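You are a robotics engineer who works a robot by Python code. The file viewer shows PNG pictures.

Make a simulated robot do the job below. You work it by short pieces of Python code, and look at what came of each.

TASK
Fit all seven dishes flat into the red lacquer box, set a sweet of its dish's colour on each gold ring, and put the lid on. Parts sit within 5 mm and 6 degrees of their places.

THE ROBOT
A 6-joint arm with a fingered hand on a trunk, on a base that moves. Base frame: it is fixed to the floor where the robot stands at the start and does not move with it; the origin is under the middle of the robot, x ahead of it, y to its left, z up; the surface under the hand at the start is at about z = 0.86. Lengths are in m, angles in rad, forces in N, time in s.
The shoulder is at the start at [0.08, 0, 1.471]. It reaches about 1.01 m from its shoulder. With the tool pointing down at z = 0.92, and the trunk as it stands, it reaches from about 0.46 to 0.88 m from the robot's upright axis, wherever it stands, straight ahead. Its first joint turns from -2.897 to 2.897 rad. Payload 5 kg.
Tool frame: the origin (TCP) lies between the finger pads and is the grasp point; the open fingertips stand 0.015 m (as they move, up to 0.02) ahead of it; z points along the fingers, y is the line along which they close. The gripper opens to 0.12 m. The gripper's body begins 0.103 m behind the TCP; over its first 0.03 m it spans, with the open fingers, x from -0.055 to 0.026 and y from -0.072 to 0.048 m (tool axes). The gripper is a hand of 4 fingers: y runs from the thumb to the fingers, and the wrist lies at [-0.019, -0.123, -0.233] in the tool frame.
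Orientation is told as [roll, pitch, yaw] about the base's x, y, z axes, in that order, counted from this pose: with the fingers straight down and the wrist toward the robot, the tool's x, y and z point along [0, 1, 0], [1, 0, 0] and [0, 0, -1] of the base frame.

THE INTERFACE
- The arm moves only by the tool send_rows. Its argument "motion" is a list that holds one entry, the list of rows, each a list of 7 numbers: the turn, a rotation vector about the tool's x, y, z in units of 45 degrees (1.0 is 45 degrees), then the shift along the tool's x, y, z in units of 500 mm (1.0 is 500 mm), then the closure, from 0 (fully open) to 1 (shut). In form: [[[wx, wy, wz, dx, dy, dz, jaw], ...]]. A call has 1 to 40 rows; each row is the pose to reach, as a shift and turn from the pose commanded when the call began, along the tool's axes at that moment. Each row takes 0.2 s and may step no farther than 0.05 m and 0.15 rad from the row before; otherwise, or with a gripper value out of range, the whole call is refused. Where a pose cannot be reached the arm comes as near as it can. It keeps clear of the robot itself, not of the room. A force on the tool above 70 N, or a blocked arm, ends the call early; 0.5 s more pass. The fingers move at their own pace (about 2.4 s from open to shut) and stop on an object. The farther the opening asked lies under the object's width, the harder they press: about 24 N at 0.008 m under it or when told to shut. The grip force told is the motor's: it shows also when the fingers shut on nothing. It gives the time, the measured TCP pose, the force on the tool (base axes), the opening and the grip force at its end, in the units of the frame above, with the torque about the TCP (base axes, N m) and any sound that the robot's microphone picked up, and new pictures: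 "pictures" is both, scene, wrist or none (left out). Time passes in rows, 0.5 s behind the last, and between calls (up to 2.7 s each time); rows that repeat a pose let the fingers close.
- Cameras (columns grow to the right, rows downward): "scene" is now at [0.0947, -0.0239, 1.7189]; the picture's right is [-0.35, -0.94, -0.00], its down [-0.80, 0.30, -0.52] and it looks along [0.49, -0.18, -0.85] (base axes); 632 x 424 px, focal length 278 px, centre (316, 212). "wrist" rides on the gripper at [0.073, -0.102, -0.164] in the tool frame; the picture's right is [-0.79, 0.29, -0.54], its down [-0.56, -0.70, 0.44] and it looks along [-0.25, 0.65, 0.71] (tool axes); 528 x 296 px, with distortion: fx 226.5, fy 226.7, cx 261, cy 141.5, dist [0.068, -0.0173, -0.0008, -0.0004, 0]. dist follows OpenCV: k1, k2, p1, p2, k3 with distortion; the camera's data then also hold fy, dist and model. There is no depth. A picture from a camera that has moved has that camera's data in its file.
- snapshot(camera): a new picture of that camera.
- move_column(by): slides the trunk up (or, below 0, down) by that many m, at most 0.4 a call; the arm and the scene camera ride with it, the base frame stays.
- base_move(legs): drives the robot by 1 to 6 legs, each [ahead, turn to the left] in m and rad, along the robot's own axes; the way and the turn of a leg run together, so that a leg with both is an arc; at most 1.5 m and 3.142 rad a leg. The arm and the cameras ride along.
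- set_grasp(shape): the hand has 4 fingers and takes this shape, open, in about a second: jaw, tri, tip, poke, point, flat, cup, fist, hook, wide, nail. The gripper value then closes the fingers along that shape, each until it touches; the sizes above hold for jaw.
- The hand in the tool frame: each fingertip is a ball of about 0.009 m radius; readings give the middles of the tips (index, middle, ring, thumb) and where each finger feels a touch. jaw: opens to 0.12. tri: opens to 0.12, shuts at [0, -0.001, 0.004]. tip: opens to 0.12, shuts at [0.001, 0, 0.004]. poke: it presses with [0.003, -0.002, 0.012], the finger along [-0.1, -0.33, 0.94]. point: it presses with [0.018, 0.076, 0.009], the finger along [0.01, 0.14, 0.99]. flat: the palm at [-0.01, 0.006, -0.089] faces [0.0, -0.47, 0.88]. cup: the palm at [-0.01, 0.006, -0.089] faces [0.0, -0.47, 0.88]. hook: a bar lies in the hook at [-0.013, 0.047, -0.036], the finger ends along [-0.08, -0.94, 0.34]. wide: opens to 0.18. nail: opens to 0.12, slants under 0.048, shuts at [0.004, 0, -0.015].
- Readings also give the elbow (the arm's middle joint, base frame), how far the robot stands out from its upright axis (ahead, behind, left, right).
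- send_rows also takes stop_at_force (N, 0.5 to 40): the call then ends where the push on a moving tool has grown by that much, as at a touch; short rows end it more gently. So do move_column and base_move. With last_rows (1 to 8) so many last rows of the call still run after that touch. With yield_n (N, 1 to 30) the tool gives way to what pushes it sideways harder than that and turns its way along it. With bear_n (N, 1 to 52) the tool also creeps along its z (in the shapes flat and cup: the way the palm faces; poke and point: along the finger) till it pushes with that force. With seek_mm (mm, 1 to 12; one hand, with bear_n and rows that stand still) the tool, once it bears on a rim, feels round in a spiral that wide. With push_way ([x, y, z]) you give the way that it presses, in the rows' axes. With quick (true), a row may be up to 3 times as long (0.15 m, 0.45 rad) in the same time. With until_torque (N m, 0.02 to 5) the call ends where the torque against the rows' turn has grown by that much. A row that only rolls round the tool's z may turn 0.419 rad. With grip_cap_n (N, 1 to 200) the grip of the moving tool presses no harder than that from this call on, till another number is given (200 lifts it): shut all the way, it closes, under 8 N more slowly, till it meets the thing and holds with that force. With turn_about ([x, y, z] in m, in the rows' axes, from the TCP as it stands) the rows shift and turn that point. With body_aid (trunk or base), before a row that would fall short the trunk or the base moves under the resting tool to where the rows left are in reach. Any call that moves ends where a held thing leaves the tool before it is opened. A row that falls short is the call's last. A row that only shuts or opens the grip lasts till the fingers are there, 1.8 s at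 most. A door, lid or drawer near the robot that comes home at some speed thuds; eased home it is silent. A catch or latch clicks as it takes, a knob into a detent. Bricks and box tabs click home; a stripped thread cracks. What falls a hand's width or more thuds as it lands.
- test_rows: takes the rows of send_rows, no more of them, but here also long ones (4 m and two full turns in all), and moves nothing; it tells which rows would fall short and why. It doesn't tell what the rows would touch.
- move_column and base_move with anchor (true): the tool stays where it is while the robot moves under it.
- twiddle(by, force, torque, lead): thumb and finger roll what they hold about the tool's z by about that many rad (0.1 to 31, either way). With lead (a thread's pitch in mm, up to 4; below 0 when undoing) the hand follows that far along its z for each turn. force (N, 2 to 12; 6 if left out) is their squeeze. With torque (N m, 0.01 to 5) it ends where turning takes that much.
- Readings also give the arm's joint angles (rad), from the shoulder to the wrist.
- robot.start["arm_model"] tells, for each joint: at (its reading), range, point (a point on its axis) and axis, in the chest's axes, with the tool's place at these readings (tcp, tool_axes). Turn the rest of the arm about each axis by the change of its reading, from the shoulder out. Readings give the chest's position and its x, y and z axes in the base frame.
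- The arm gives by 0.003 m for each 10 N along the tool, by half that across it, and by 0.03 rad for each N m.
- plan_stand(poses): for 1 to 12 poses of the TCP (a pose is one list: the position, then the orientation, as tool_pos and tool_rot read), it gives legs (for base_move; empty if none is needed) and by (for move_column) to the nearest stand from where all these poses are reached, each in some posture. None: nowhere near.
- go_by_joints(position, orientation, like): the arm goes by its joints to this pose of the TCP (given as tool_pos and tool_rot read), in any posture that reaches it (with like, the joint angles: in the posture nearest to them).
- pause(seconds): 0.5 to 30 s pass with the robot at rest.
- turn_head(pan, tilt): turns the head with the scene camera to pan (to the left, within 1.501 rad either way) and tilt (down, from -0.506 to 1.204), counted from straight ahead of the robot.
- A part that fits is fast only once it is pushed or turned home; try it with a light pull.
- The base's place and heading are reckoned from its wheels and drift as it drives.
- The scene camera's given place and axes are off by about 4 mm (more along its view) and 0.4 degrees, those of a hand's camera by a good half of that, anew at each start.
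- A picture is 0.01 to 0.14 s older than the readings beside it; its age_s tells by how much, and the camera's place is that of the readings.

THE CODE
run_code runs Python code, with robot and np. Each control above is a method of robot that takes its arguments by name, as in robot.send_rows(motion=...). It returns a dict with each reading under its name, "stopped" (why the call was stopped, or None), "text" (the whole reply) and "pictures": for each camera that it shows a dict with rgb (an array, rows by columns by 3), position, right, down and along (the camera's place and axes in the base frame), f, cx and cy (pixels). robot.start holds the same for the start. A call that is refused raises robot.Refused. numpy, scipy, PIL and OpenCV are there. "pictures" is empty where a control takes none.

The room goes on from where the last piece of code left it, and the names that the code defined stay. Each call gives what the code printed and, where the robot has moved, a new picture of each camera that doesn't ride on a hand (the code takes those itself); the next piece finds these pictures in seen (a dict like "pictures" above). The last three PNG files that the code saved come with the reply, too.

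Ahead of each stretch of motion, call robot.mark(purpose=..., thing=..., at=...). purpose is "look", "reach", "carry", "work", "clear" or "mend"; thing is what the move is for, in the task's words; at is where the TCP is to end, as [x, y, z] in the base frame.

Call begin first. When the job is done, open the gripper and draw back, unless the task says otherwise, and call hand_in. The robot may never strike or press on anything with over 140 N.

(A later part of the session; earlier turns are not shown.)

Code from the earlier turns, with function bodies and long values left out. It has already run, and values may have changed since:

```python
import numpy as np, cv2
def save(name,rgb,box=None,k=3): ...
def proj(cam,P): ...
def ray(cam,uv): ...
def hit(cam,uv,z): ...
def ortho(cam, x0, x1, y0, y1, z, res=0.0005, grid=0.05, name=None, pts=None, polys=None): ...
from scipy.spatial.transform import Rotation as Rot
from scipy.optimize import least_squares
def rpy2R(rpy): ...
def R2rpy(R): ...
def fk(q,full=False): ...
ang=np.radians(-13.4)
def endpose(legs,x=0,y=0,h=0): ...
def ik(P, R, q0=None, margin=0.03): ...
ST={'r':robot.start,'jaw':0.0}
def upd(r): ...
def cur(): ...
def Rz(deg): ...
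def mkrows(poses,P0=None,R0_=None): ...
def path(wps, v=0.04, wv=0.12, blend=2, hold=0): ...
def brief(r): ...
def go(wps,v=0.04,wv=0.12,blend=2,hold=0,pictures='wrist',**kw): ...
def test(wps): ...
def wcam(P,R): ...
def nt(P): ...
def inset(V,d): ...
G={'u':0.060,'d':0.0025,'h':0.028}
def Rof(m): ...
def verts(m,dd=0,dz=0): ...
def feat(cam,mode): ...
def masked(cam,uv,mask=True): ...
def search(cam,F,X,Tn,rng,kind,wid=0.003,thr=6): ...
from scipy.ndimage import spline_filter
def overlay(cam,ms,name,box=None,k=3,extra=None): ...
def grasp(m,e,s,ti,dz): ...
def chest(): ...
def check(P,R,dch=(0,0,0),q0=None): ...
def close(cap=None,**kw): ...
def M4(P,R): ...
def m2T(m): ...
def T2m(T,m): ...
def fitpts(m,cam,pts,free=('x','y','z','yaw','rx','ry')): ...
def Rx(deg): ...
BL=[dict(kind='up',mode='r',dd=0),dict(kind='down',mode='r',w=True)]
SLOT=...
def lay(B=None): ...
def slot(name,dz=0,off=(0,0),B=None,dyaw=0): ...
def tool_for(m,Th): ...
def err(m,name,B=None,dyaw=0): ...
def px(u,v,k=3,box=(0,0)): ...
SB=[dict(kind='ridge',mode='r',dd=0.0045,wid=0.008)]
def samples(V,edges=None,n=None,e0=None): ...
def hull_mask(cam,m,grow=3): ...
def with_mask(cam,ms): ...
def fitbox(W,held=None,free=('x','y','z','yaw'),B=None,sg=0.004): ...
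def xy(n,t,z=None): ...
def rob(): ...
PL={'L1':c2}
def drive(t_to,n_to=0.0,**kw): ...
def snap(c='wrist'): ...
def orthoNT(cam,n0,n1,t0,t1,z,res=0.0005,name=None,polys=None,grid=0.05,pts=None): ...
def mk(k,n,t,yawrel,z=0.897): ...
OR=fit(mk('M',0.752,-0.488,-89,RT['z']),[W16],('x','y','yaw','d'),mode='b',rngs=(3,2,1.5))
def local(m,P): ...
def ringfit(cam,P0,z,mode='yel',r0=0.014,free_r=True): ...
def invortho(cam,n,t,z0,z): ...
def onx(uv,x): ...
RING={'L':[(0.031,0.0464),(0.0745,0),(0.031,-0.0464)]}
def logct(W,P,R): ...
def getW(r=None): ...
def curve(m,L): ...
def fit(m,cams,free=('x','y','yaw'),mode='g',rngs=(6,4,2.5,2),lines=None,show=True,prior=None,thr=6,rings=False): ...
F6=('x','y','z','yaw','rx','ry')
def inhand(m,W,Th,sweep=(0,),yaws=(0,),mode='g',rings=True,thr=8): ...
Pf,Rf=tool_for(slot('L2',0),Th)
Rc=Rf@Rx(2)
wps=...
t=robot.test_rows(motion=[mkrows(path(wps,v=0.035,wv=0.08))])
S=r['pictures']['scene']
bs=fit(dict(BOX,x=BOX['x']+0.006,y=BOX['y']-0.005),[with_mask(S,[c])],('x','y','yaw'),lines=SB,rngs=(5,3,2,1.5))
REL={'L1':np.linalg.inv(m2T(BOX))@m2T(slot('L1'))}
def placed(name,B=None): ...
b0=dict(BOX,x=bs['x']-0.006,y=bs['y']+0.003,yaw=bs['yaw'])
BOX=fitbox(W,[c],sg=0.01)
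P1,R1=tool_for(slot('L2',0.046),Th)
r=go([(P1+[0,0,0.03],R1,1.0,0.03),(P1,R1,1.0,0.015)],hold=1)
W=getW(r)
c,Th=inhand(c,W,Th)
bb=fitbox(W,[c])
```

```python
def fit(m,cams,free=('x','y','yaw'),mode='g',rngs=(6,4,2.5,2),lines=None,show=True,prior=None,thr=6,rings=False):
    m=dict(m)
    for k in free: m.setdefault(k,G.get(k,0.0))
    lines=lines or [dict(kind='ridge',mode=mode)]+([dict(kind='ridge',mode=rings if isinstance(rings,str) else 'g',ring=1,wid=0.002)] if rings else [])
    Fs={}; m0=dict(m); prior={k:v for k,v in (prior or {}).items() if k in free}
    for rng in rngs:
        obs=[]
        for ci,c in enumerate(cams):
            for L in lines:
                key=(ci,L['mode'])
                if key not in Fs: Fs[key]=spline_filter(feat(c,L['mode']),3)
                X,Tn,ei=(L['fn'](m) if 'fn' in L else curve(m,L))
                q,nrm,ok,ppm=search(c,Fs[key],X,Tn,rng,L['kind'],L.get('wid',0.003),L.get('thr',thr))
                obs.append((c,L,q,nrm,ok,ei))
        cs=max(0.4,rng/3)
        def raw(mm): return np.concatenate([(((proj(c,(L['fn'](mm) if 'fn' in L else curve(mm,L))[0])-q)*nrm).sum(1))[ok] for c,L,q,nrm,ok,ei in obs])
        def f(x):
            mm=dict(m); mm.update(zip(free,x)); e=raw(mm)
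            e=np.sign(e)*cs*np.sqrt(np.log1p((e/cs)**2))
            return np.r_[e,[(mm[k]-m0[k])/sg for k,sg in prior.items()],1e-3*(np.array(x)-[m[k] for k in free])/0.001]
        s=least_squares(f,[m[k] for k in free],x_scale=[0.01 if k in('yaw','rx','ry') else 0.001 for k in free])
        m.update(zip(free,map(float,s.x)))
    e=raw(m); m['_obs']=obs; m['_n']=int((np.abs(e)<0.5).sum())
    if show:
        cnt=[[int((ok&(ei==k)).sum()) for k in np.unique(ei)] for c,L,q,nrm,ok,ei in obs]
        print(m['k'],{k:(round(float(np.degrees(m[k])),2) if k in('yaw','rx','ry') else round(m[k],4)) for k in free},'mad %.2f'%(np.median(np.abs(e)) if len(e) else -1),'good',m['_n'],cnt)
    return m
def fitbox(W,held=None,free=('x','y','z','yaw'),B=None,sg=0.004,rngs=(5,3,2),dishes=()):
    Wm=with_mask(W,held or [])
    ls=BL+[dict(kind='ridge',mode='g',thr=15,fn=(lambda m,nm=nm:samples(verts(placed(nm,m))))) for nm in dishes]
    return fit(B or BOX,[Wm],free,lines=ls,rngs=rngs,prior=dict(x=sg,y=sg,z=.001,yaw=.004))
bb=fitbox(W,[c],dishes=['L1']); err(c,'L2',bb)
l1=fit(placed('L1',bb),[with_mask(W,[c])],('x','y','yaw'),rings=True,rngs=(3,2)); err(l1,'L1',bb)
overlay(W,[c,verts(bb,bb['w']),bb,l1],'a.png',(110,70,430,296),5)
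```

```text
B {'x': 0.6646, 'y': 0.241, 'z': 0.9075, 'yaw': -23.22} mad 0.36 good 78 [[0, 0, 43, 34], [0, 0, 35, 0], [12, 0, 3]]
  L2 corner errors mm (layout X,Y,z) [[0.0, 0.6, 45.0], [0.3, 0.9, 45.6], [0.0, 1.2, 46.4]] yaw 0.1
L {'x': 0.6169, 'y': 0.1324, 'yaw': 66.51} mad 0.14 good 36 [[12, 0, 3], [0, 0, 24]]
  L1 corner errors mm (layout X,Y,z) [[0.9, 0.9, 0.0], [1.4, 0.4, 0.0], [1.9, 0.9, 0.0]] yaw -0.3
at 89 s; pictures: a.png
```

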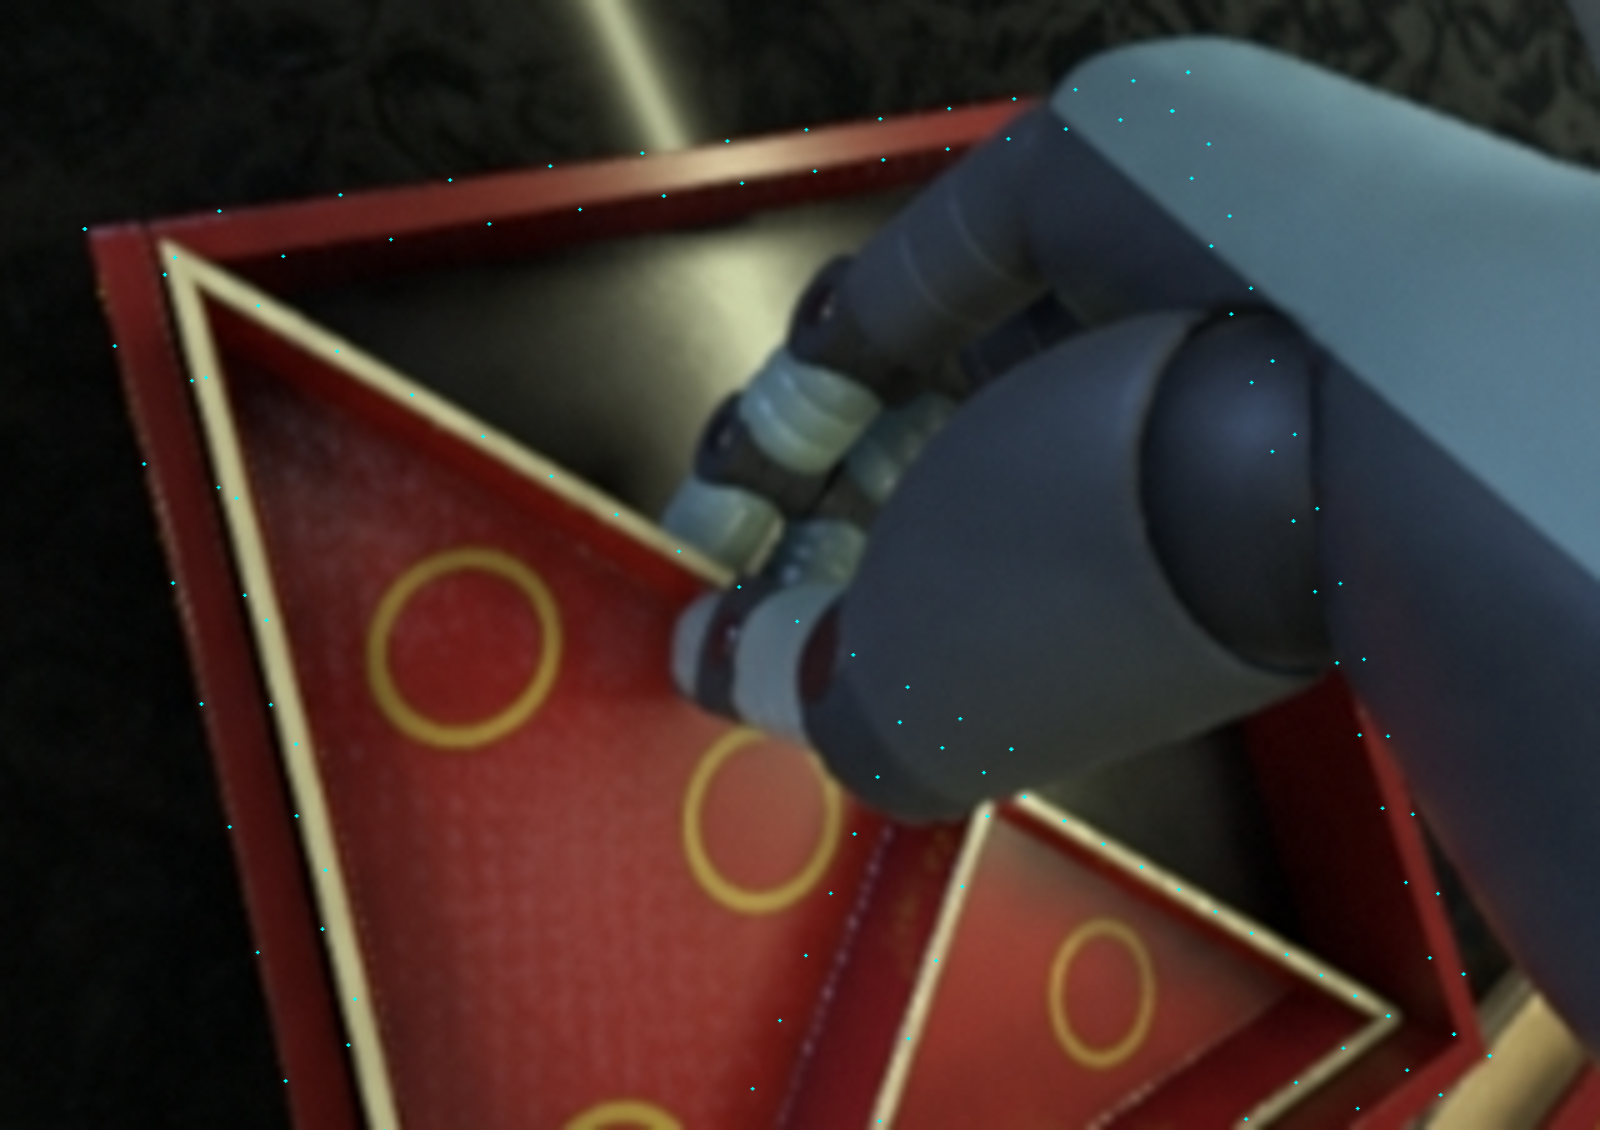

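```python
HM_OPEN=np.zeros((296,528),np.uint8); HM_SHUT=HM_OPEN.copy()
cv2.fillPoly(HM_OPEN,[np.array([(316,86),(335,74),(360,74),(430,100),(528,120),(528,296),(432,296),(377,214),(300,262),(270,258),(234,242),(230,215),(236,200),(241,160),(258,130),(272,110)],np.int32)],1)
cv2.fillPoly(HM_SHUT,[np.array([(316,86),(335,74),(360,74),(430,100),(528,120),(528,296),(432,296),(377,212),(300,238),(275,234),(262,218),(240,208),(238,170),(246,148),(268,120)],np.int32)],1)
HM=HM_SHUT
BOX=dict(bb,u=0.0645,w=0.0082)
BOX=fitbox(W,[c],dishes=['L1'],rngs=(3,2)); err(c,'L2',BOX)
o=(0.0008,0.0003)
P1,R1=tool_for(slot('L2',0.036,off=o),Th); P2,R2=tool_for(slot('L2',0.014,off=o),Th)
r=go([(P1,R1,1.0,0.005),(P2,R2,1.0,0.005)],wv=0.03,blend=1,hold=2,stop_at_force=4)
W=getW(r); c,Th=inhand(c,W,Th); bb=fitbox(W,[c],dishes=['L1'],rngs=(4,3,2)); err(c,'L2',bb)
overlay(W,[c,verts(bb,bb['w']),placed('L1',bb)],'a.png',(110,70,430,296),5)
```

```text
B {'x': 0.6642, 'y': 0.241, 'z': 0.9083, 'yaw': -23.21} mad 0.19 good 167 [[1, 11, 43, 33], [9, 16, 38, 0], [18, 0, 4]]
  L2 corner errors mm (layout X,Y,z) [[0.2, 0.3, 44.2], [0.4, 0.6, 44.7], [0.2, 0.8, 45.6]] yaw 0.1
t 91.4 stop: None pos [0.6436 0.2959 0.9017] rot [-1.1 20.5 19.2] F [0.5, 0.3, -1.8] T [0.03, -0.11, 0.02] w 0.0022 gf 23.6
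   | mean force: [0.1, 0.01, -2.17]
   | touch: [[0.0109, 0.0018, 0.005], [-0.0124, 0.0035, 0.0048], -, [-0.0002, -0.0015, 0.0013]]
   | joints allow a turn about the tool's z of: [1.222, -1.047]
L {'x': 0.5555, 'y': 0.2891, 'z': 0.911, 'yaw': -23.12, 'rx': 0.49, 'ry': -0.27} mad 0.10 good 69 [[8, 12, 13], [24, 16, 0]]
 rim z [0.9101 0.9116 0.912 ] swing -21.0
B {'x': 0.6651, 'y': 0.2407, 'z': 0.9084, 'yaw': -23.22} mad 0.18 good 126 [[0, 0, 44, 30], [1, 0, 38, 0], [22, 0, 1]]
  L2 corner errors mm (layout X,Y,z) [[1.3, -0.4, 13.2], [1.5, -0.2, 14.7], [1.3, -0.0, 15.2]] yaw 0.1
at 91 s; pictures: scene, a.png
```

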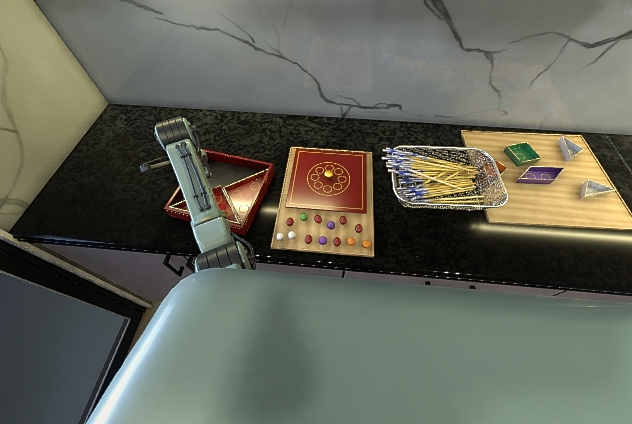

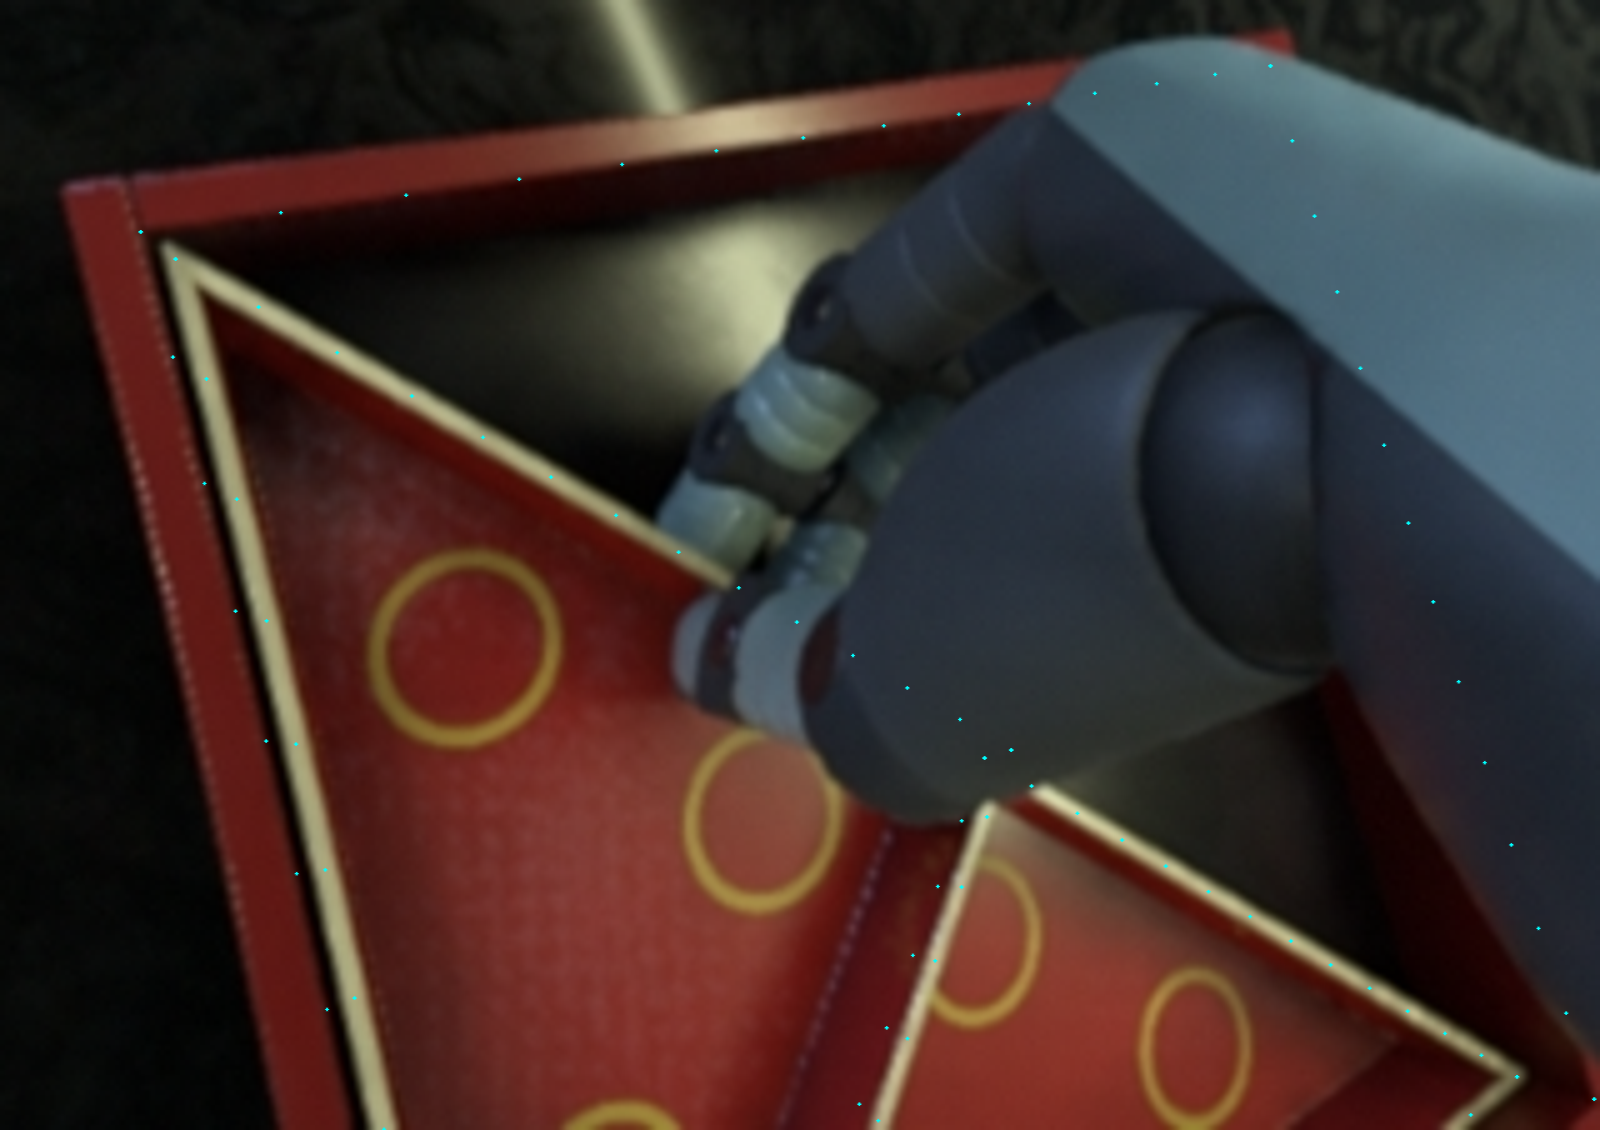

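```python
BOX=bb
def opento(j,**kw):
    r=upd(robot.send_rows(motion=[[[0,0,0,0,0,0,j]]],pictures='wrist',**kw)); ST['jaw']=j; brief(r); return r
o=(0.0,0.0009)
P1,R1=tool_for(slot('L2',0.003,off=o),Th); P2,R2=tool_for(slot('L2',-0.0005,off=o),Th)
r=go([(P1,R1,1.0,0.004),(P2,R2@Rx(-7),1.0,0.002)],wv=0.05,blend=1,hold=2,stop_at_force=5)
W=getW(r); c,Th=inhand(c,W,Th,sweep=(0,6)); bb=fitbox(W,[c],dishes=['L1'],rngs=(4,3,2)); e=err(c,'L2',bb)
if np.abs(e[:,2]).max()<3.5:
    robot.mark(purpose='clear',thing='second red dish in the box',at=list(map(float,cur()[0]+[0,0,0.1])))
    r=opento(0.86); W=getW(r); HM=HM_OPEN
    c=fit(c,[W],F6,rings=True,rngs=(3,2)); bb=fitbox(W,[c],dishes=['L1'],rngs=(4,3,2)); e=err(c,'L2',bb)
overlay(W,[c,verts(bb,bb['w']),placed('L1',bb)],'a.png',(110,70,430,296),5)
```

```text
t 93.4 stop: stopped in row 8: the force on the tool changed by as much as was asked; the commanded pose now lies on the row's line, as far along as the tool got pos [0.6418 0.2949 0.8874] rot [-1.4 16.  19.1] F [1.7, 0.2, -0.4] T [0.04, -0.08, -0.02] w 0.0022 gf 24.0
   | touch: [[0.0117, 0.0018, 0.0048], [-0.0119, 0.0035, 0.0045], -, [-0.0012, -0.0007, 0.0012]]
   | joints allow a turn about the tool's z of: [1.396, -1.222]
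   | stopped in row 8: the force on the tool changed by as much as was asked; the commanded pose now lies on the row's line, as far along as the tool got
L {'x': 0.5538, 'y': 0.2871, 'z': 0.8954, 'yaw': -22.76, 'rx': 1.4, 'ry': -0.2} mad 0.11 good 73 [[8, 12, 13], [24, 17, 0]]
 rim z [0.8926 0.8958 0.8982] swing -17.1
B {'x': 0.6635, 'y': 0.2416, 'z': 0.908, 'yaw': -23.05} mad 0.24 good 103 [[0, 0, 46, 29], [0, 0, 41, 1], [22, 0, 0]]
  L2 corner errors mm (layout X,Y,z) [[-1.1, -1.8, -3.9], [-0.6, -1.2, -0.7], [-1.2, -0.7, 1.7]] yaw 0.3
at 93 s; pictures: scene, a.png
```

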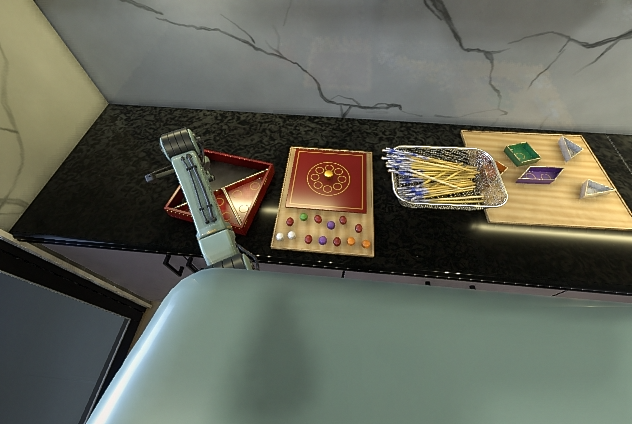

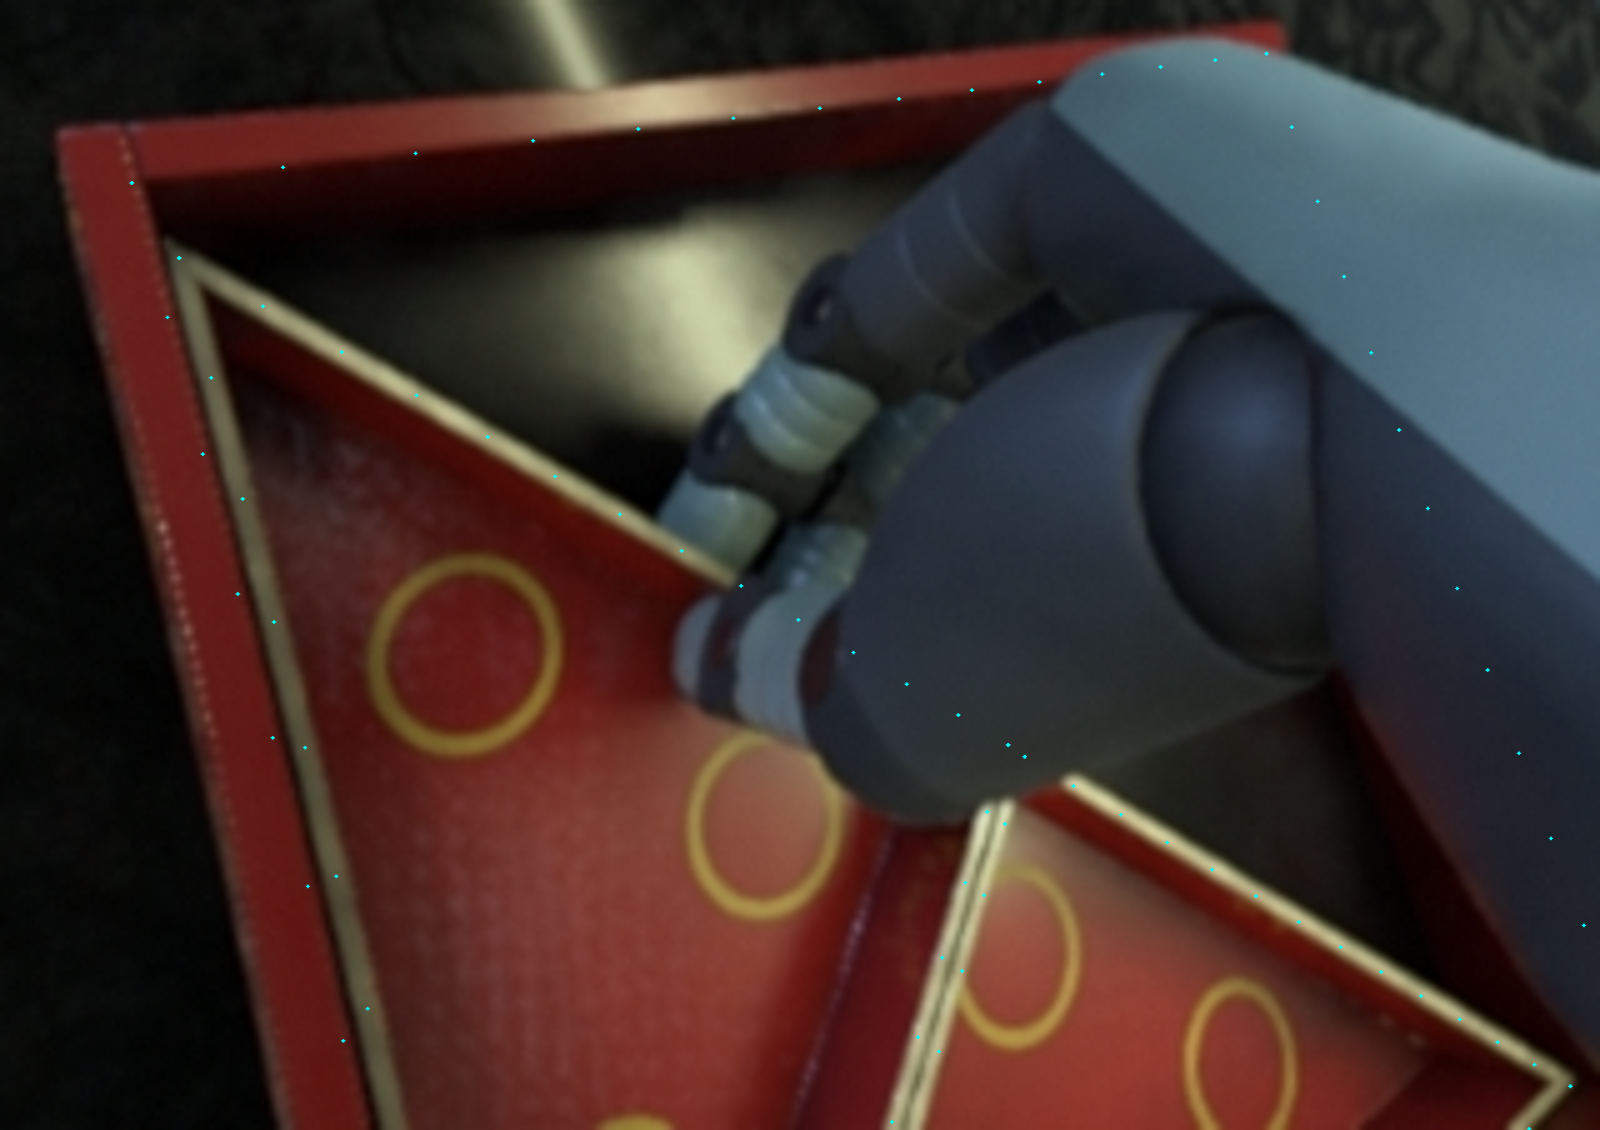

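```python
robot.mark(purpose='clear',thing='second red dish in the box',at=list(map(float,cur()[0]+[0,0,0.14])))
r=opento(0.86); HM=HM_OPEN
def check2(P,R,n,t,h,cz,q0=None,show=True):
    A=Rot.from_euler('z',h).as_matrix(); c=xy(n,t,cz)
    q,e=ik(A.T@(np.array(P)-c),A.T@R,q0); pts=fk(q,True)[2]; el=A@pts[3]+c
    if show: print('  err %.4f'%e,'q',np.round(q,2),'elbow',np.round([*nt(el),el[2]],2))
    return q
H0=ang+np.pi/2
Po,yo=grasp(OR,1,0.28,True,-0.0065); print(nt(Po),yo+13.4)
for tt,dh in ((-0.55,-0.6),(-0.45,-0.6),(-0.45,-0.8)):
    print(tt,dh); q=check2(Po,Rz(yo)@Rx(22),0,tt,H0+dh,1.36); check2(Po+xy(-0.02,-0.04,0.14),Rz(yo)@Rx(10),0,tt,H0+dh,1.36,q)
Tm=np.linalg.inv(M4(Po,Rz(yo)@Rx(9)))@m2T(OR)
Pf,Rf=tool_for(slot('M',0,off=(-0.05,0.02)),Tm); print(nt(Pf),np.degrees(R2rpy(Rf)))
for tt in (0.05,0.15,0.25):
    q=check2(Pf,Rf,0,tt,H0,1.36); check2(Pf+[0,0,0.14],Rf,0,tt,H0,1.36,q)
```

```text
t 94.9 stop: None pos [0.6415 0.293  0.8882] rot [-1.3 16.1 19.1] F [-0.6, 0.1, 0.2] T [0.01, 0.01, 0.0] w 0.0152 gf 0.0
   | mean force: [0.45, 0.28, 0.93]
   | touch: [[0.0056, 0.0186, 0.0147], -, -, -]
   | joints allow a turn about the tool's z of: [1.396, -1.222]
[ 0.77887748 -0.54341844] -43.46565100705492
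-0.55 -0.6
  err 0.0000 q [ 1.05  0.99  0.    0.64 -0.17 -1.42  0.69] elbow [ 0.41 -0.51  1.17]
  err 0.0000 q [ 1.06  0.88  0.    1.26 -0.29 -1.75  0.56] elbow [ 0.38 -0.51  1.13]
-0.45 -0.6
  err 0.0000 q [ 1.19  1.11  0.    0.38 -0.14 -1.27  0.57] elbow [ 0.42 -0.47  1.21]
  err 0.0000 q [ 1.21  0.92  0.    1.17 -0.23 -1.67  0.45] elbow [ 0.38 -0.47  1.14]
-0.45 -0.8
  err 0.0000 q [ 0.98  1.    0.    0.63 -0.14 -1.4   0.56] elbow [ 0.41 -0.47  1.17]
  err 0.0000 q [ 1.    0.88  0.    1.25 -0.23 -1.71  0.45] elbow [ 0.39 -0.47  1.13]
[0.66797404 0.44343166] [-6.36110936e-15  9.00000000e+00  6.67844281e+01]
  err 0.0000 q [ 1.25  1.04  0.    0.5   0.44 -1.32 -1.14] elbow [0.35 0.25 1.19]
  err 0.0000 q [ 1.25  1.08  0.    0.84  0.43 -1.66 -0.98] elbow [0.36 0.25 1.2 ]
  err 0.0000 q [ 1.38  0.9   0.    0.8   0.46 -1.52 -1.2 ] elbow [0.34 0.29 1.14]
  err 0.0000 q [ 1.38  0.99  0.    1.03  0.47 -1.81 -1.05] elbow [0.35 0.3  1.17]
  err 0.0000 q [ 1.53  0.85  0.    0.89  0.48 -1.62 -1.31] elbow [0.33 0.34 1.12]
  err 0.0000 q [ 1.53  0.95  0.    1.1   0.51 -1.9  -1.16] elbow [0.35 0.34 1.16]
at 95 s; pictures: scene
```

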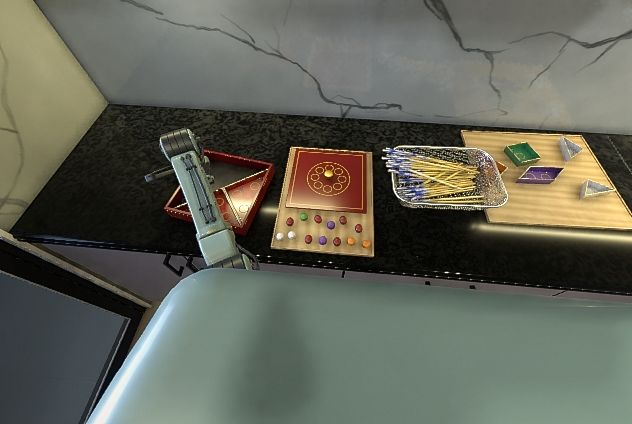

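```python
def preturn(P,yaw_deg,t_stand,dh):
    # pose now that the drive to t_stand and the turn dh carry to P
    n0,t0,h=rob(); o=nt(np.array(P))-[0,t_stand]; a=-dh
    o=np.array([[np.cos(a),-np.sin(a)],[np.sin(a),np.cos(a)]])@o
    return xy(n0+o[0],t0+o[1],P[2]),yaw_deg-np.degrees(dh)
Pp,yp=preturn(xy(0.71,-0.60,1.04),yo,-0.55,-0.65); print(nt(Pp),yp)
P,R=cur()
r=go([(P+[0,0,0.03],R,0.86,0.02),(Pp,Rz(yp)@Rx(12),0.84)],hold=0)
W=getW(r)
REL['L2']=np.linalg.inv(m2T(BOX))@m2T(slot('L2'))
bb=fitbox(W,dishes=['L1','L2'],rngs=(5,3,2)); BOX=bb
for nm in ('L1','L2'):
    m=fit(placed(nm),[W],('x','y','yaw'),rings=True,rngs=(2,1.5),prior=dict(x=.003,y=.003,yaw=.02)); err(m,nm)
overlay(W,[verts(bb,bb['w']),placed('L1'),placed('L2')],'a.png')
```

```text
[0.59833276 0.38696011] -19.62339432355141
t 97.4 stop: None pos [0.672  0.2394 1.04  ] rot [  0.1  11.7 -19.7] F [1.0, 0.2, 0.2] T [0.0, 0.0, 0.0] w 0.0169 gf 0.1
   | joints allow a turn about the tool's z of: [0.349, -2.094]
B {'x': 0.6642, 'y': 0.2426, 'z': 0.9078, 'yaw': -23.17} mad 0.20 good 278 [[10, 30, 60, 16], [11, 30, 60, 19], [5, 16, 5], [16, 24, 9]]
L {'x': 0.6175, 'y': 0.1328, 'yaw': 66.46} mad 0.36 good 44 [[5, 16, 5], [24, 14, 0]]
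  L1 corner errors mm (layout X,Y,z) [[-0.0, -0.3, 0.0], [0.7, -1.0, 0.0], [1.5, -0.3, 0.0]] yaw -0.4
L {'x': 0.5547, 'y': 0.2886, 'yaw': -22.7} mad 0.21 good 95 [[16, 24, 9], [24, 24, 14]]
  L2 corner errors mm (layout X,Y,z) [[-0.8, -2.2, 0.0], [0.2, -1.3, 0.0], [-0.8, -0.4, 0.0]] yaw 0.5
at 97 s; pictures: scene, a.png
```

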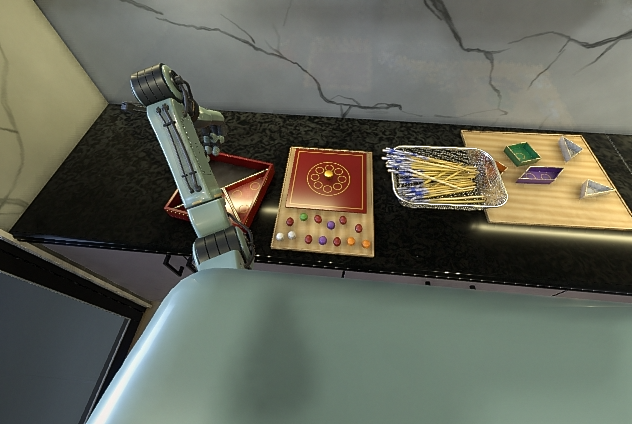

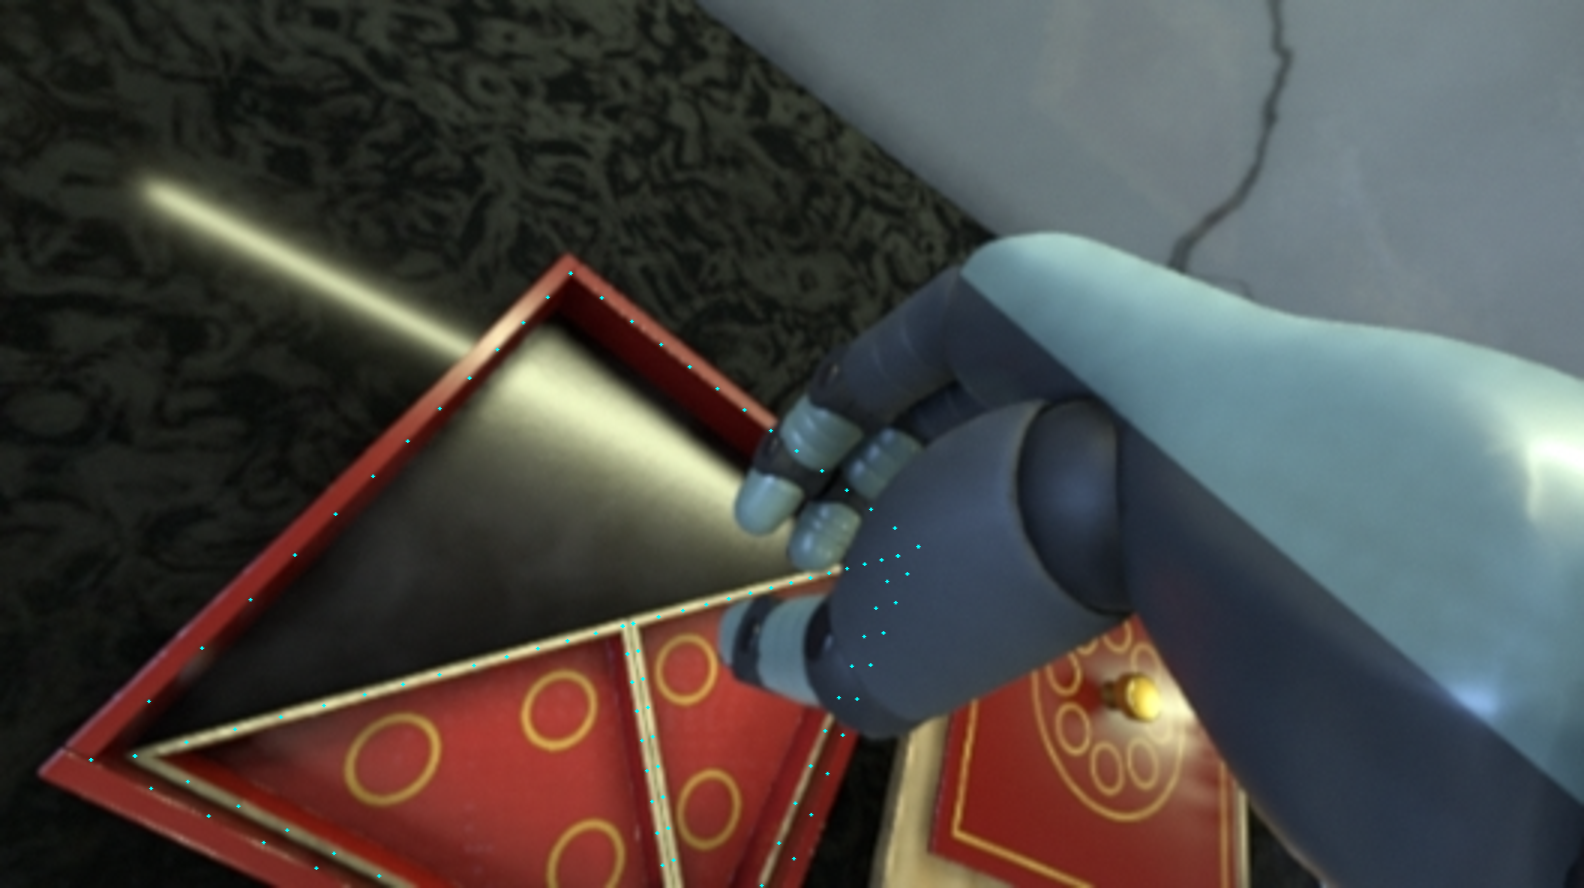

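```python
for nm in ('L1','L2'):
    m=fit(placed(nm),[W],('x','y','yaw'),rings=True,rngs=(2,1.5),prior=dict(x=.003,y=.003,yaw=.005),show=False); REL[nm]=np.linalg.inv(m2T(BOX))@m2T(m)
def legs_to(t_to,dh_to=0.0,n_to=0.0):
    n,t,h=rob(); L=[]
    if abs(h-H0)>0.1: L.append([0.0,float(H0-h)]); h=H0
    d=t_to-t; mean=H0-(n_to-n)/d; turn=float(np.clip(h+2*(mean-h),H0-0.012,H0+0.012)-h)
    L.append([float(d),turn])
    if dh_to: L.append([0.0,float(H0+dh_to-(h+turn))])
    return L
def drive(t_to,dh_to=0.0,n_to=0.0):
    r=upd(robot.base_move(legs=legs_to(t_to,dh_to,n_to))); brief(r); print('robot n,t,h',np.round(rob(),4)); return r
robot.mark(purpose='reach',thing='orange dish',at=list(map(float,Po)))
r=drive(-0.55,-0.65); W=getW()
OR.update(d=0.0025,u=0.06)
a=fit(OR,[W],('x','y','yaw'),mode='b',rngs=(8,5,3,2)); overlay(W,[a],'a.png')
```

```text
t 103.0 stop: None pos [ 0.5452 -0.7671  1.0398] rot [ -0.1  11.7 -57.9] F [0.4, 0.4, -0.4] T [0.02, -0.01, -0.04] w 0.0174 gf 0.1
robot n,t,h [-0.0008 -0.5569  0.674 ]
M {'x': 0.6241, 'y': -0.6443, 'yaw': -101.57} mad 0.06 good 35 [[0, 24, 11]]
at 103 s; pictures: scene, a.png
```

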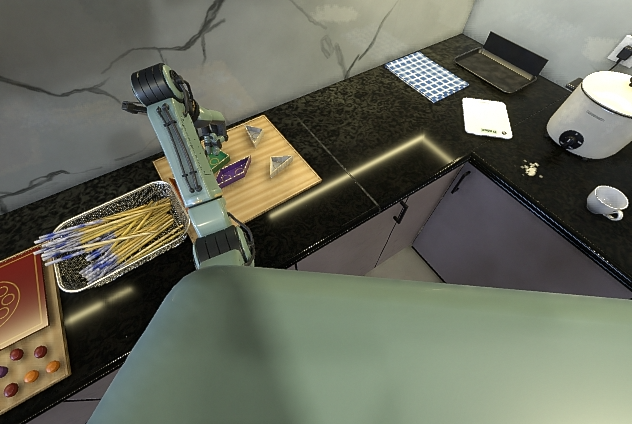

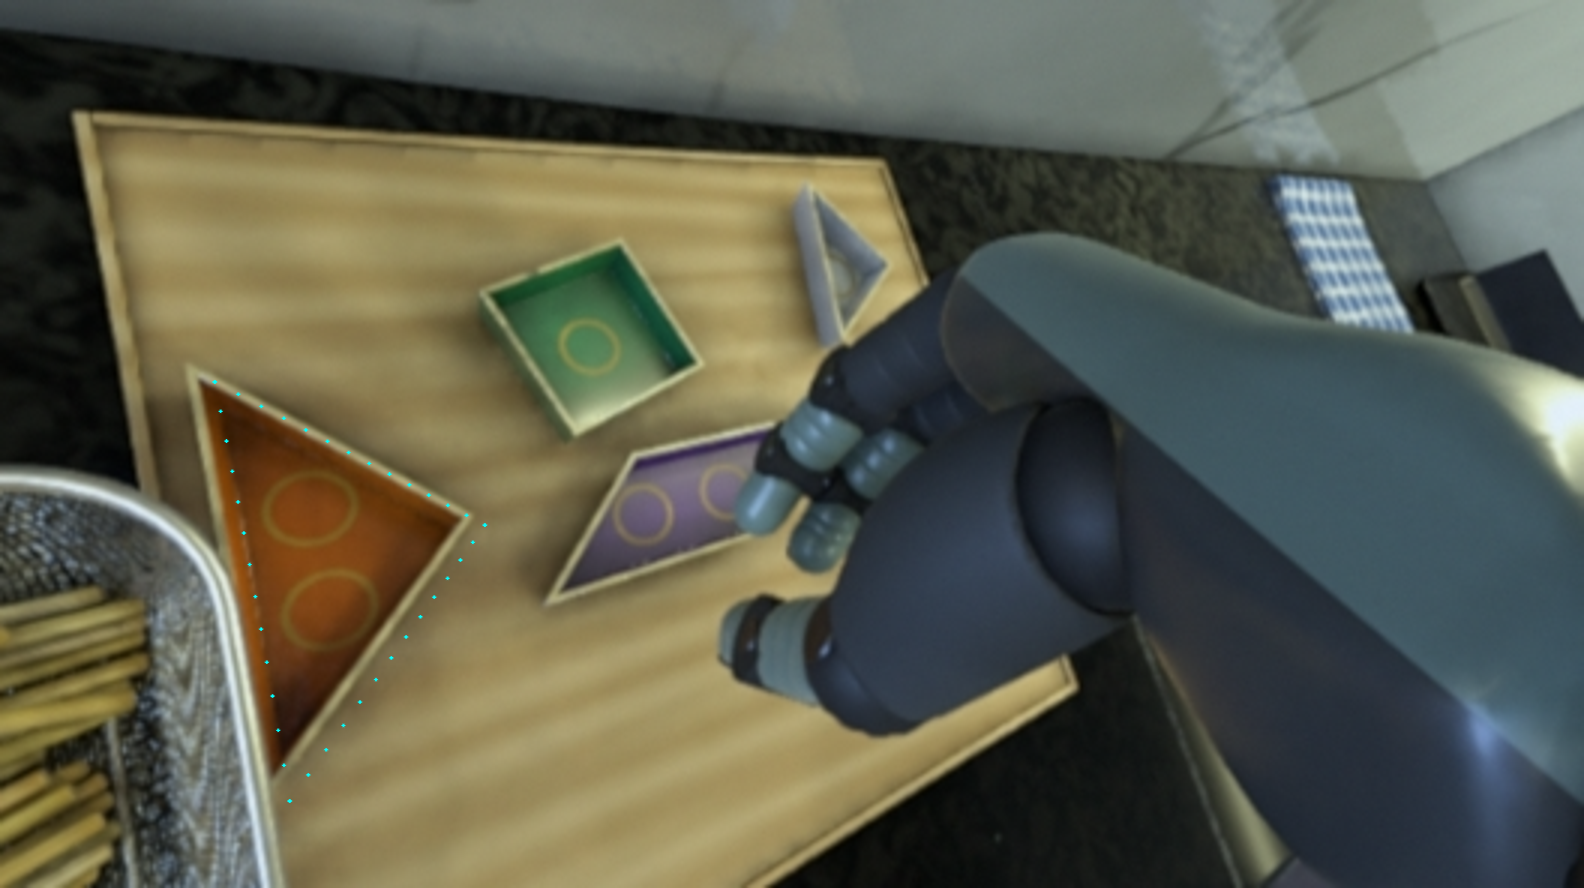

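```python
W17=W; ZT=0.8952
f3=('x','y','yaw')
OR=fitpts(dict(OR,z=ZT),W,{1:px(466,515),2:px(194,372)},f3); OR=fit(OR,[W],('x','y','z','yaw'),mode='b',rngs=(3,2),prior=dict(z=0.002))
GR=fitpts(mk('Q',0.84,-0.64,19,ZT),W,{0:px(700,364),1:px(620,243),2:px(483,293),3:px(573,433)},f3); GR=fit(GR,[W],('x','y','z','yaw'),mode='r',rngs=(3,2),prior=dict(z=0.002))
PU=fitpts(mk('P',0.74,-0.67,-88,ZT),W,{0:px(548,601),3:px(633,455)},f3); PU=fit(PU,[W],f3,mode='g',rngs=(3,2))
WF=fitpts(mk('S',0.87,-0.8,-97,ZT),W,{1:px(885,266),2:px(808,190),0:px(843,333)},f3); WF=fit(WF,[W],f3,mode='yel',rngs=(2,1.5),thr=3,prior=dict(x=.003,y=.003,yaw=.05))
for m in (OR,GR,PU,WF): print(m['k'],np.round(nt(verts(m)),3).tolist(),round(np.degrees(m['yaw']-ang),1))
for m,uvs in ((OR,((310,508),(330,610))),(GR,((589,347),)),(PU,((643,514),(727,492)))):
    for uv in uvs:
        z=m['z']-0.020; c_,r_,n_=ringfit(W,hit(W,px(*uv),z),z,mode='g' if m is not GR else 'r'); print(m['k'],np.round(local(m,c_),4),round(r_,4),n_)
print(np.round(nt(np.array([hit(W,px(*uv),0.943) for uv in ((10,468),(90,476),(160,503),(210,548),(238,610),(262,740),(283,880))])),3))
overlay(W,[OR,GR,PU,WF],'a.png',(40,40,320,280),5)
```

```text
M {'x': 0.6302, 'y': -0.6396, 'z': 0.8971, 'yaw': -101.58} mad 0.10 good 68 [[24, 24, 24]]
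Q {'x': 0.6757, 'y': -0.8127, 'z': 0.8965, 'yaw': 6.76} mad 0.01 good 96 [[24, 24, 24, 24]]
P {'x': 0.577, 'y': -0.8217, 'yaw': -100.37} mad 0.10 good 58 [[18, 0, 16, 24]]
S {'x': 0.6756, 'y': -0.9741, 'yaw': -108.77} mad 0.09 good 35 [[13, 2, 22]]
M [[0.683, -0.481], [0.764, -0.557], [0.84, -0.476]] -88.2
Q [[0.822, -0.685], [0.897, -0.658], [0.869, -0.583], [0.794, -0.61]] 20.2
P [[0.72, -0.583], [0.726, -0.696], [0.784, -0.748], [0.778, -0.635]] -87.0
S [[0.829, -0.788], [0.878, -0.847], [0.936, -0.799]] -95.4
M [ 0.0285  0.0212 -0.02  ] 0.0145 40
M [ 0.0285 -0.0216 -0.02  ] 0.0145 40
Q [-0.0002  0.0005 -0.02  ] 0.0144 40
P [-0.0249 -0.     -0.02  ] 0.0144 40
P [ 0.0249 -0.0002 -0.02  ] 0.0143 19
[[ 0.796 -0.442]
 [ 0.79  -0.457]
 [ 0.779 -0.471]
 [ 0.762 -0.481]
 [ 0.742 -0.486]
 [ 0.702 -0.488]
 [ 0.662 -0.489]]
at 103 s; pictures: a.png
```

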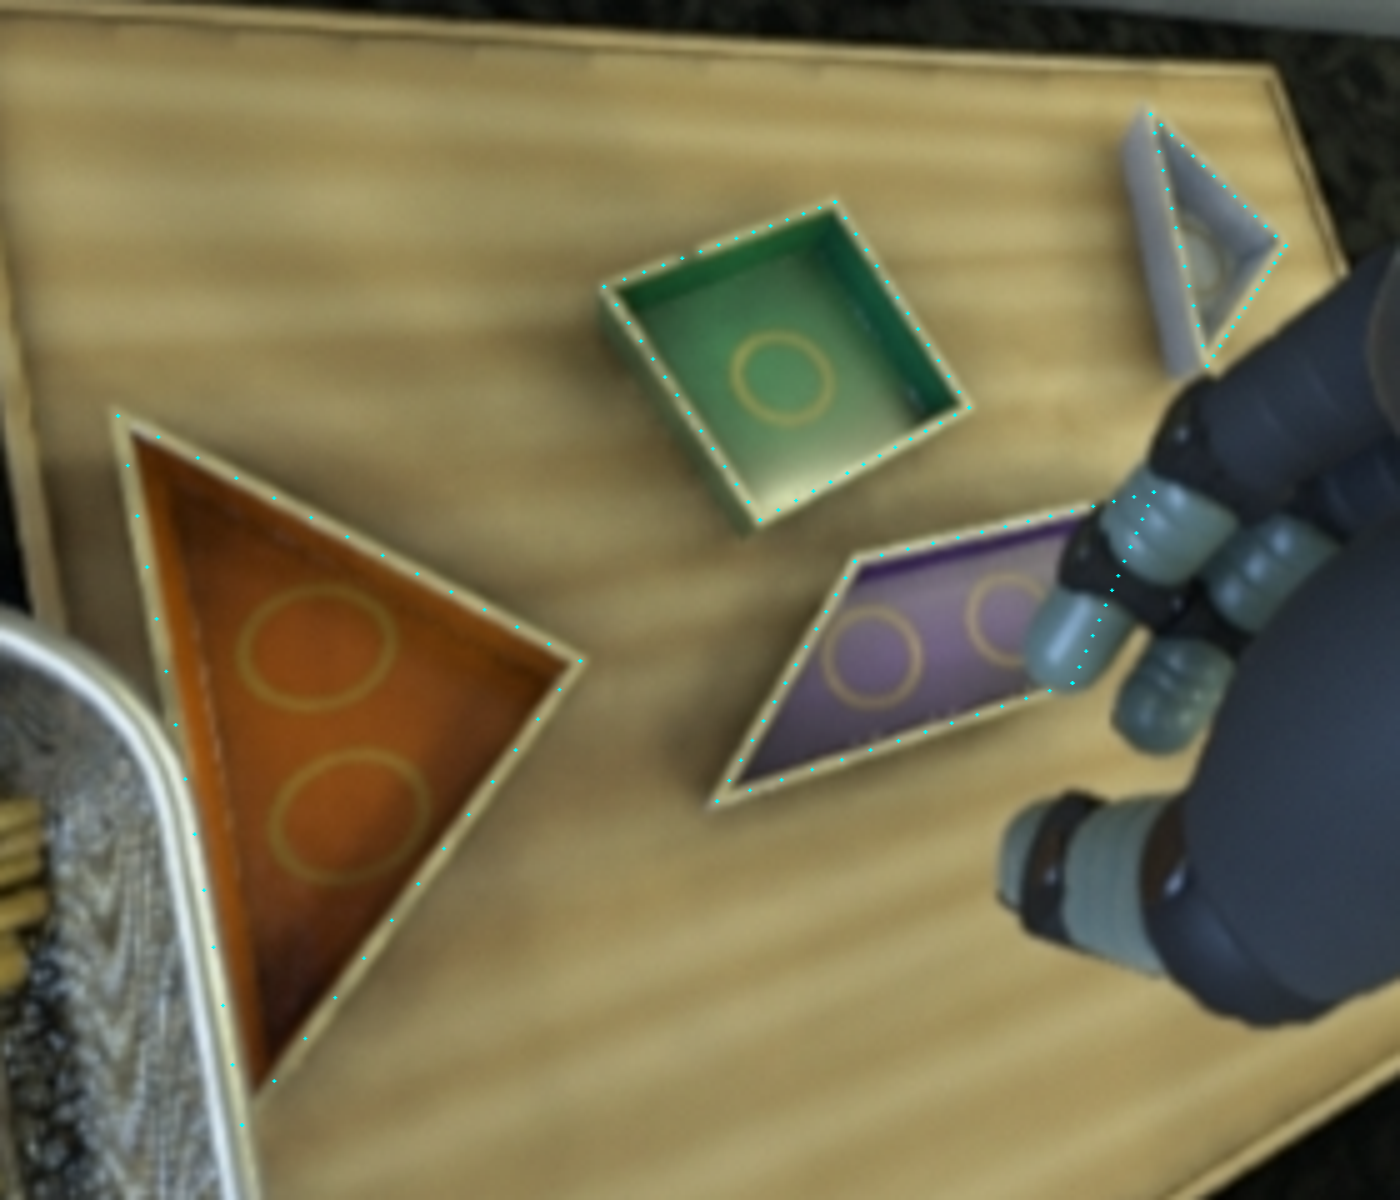

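```python
RING.update(M=[(0.0285,0.0214),(0.0285,-0.0214)],Q=[(0,0)],P=[(-0.0249,0),(0.0249,0)],S=[(0.0249,0)])
OR['z']=0.8960; OR=fit(OR,[W],f3,mode='b',rngs=(2,),rings=True)
Pg,yg=grasp(OR,1,0.30,True,-0.006); Rg=Rz(yg)@Rx(18); print(nt(Pg),yg); check(Pg,Rg)
robot.mark(purpose='reach',thing='orange dish',at=list(map(float,Pg)))
r=go([(Pg+xy(-0.005,-0.02,0.09),Rg,0.86,0.03),(Pg+xy(0,-0.004,0.05),Rg,0.86,0.02),(Pg+[0,0,0.032],Rg,0.86,0.012)],hold=1)
W=getW(r); a=fit(OR,[W],('x','y','z','yaw'),mode='b',rngs=(5,3,2),rings=True,prior=dict(z=0.002)); overlay(W,[a],'a.png')
```

```text
M {'x': 0.6303, 'y': -0.6396, 'yaw': -101.62} mad 0.20 good 115 [[24, 24, 24], [24, 24]]
[ 0.78681699 -0.53304397] -56.61659280736923
ik err 0.0000 q [ 0.94  0.94  0.    0.74 -0.22 -1.43  0.73] elbow n,t,z [ 0.399 -0.507  1.151] wrist n,t [ 0.741 -0.516]
t 105.3 stop: None pos [ 0.6418 -0.7002  0.9214] rot [ -0.1  17.9 -56.4] F [-0.1, 0.4, 0.6] T [-0.01, -0.02, 0.02] w 0.0166 gf 0.0
   | joints allow a turn about the tool's z of: [0.349, -1.222]
M {'x': 0.631, 'y': -0.639, 'z': 0.896, 'yaw': -101.32} mad 0.15 good 74 [[8, 14, 19], [24, 19]]
at 105 s; pictures: scene, a.png
```

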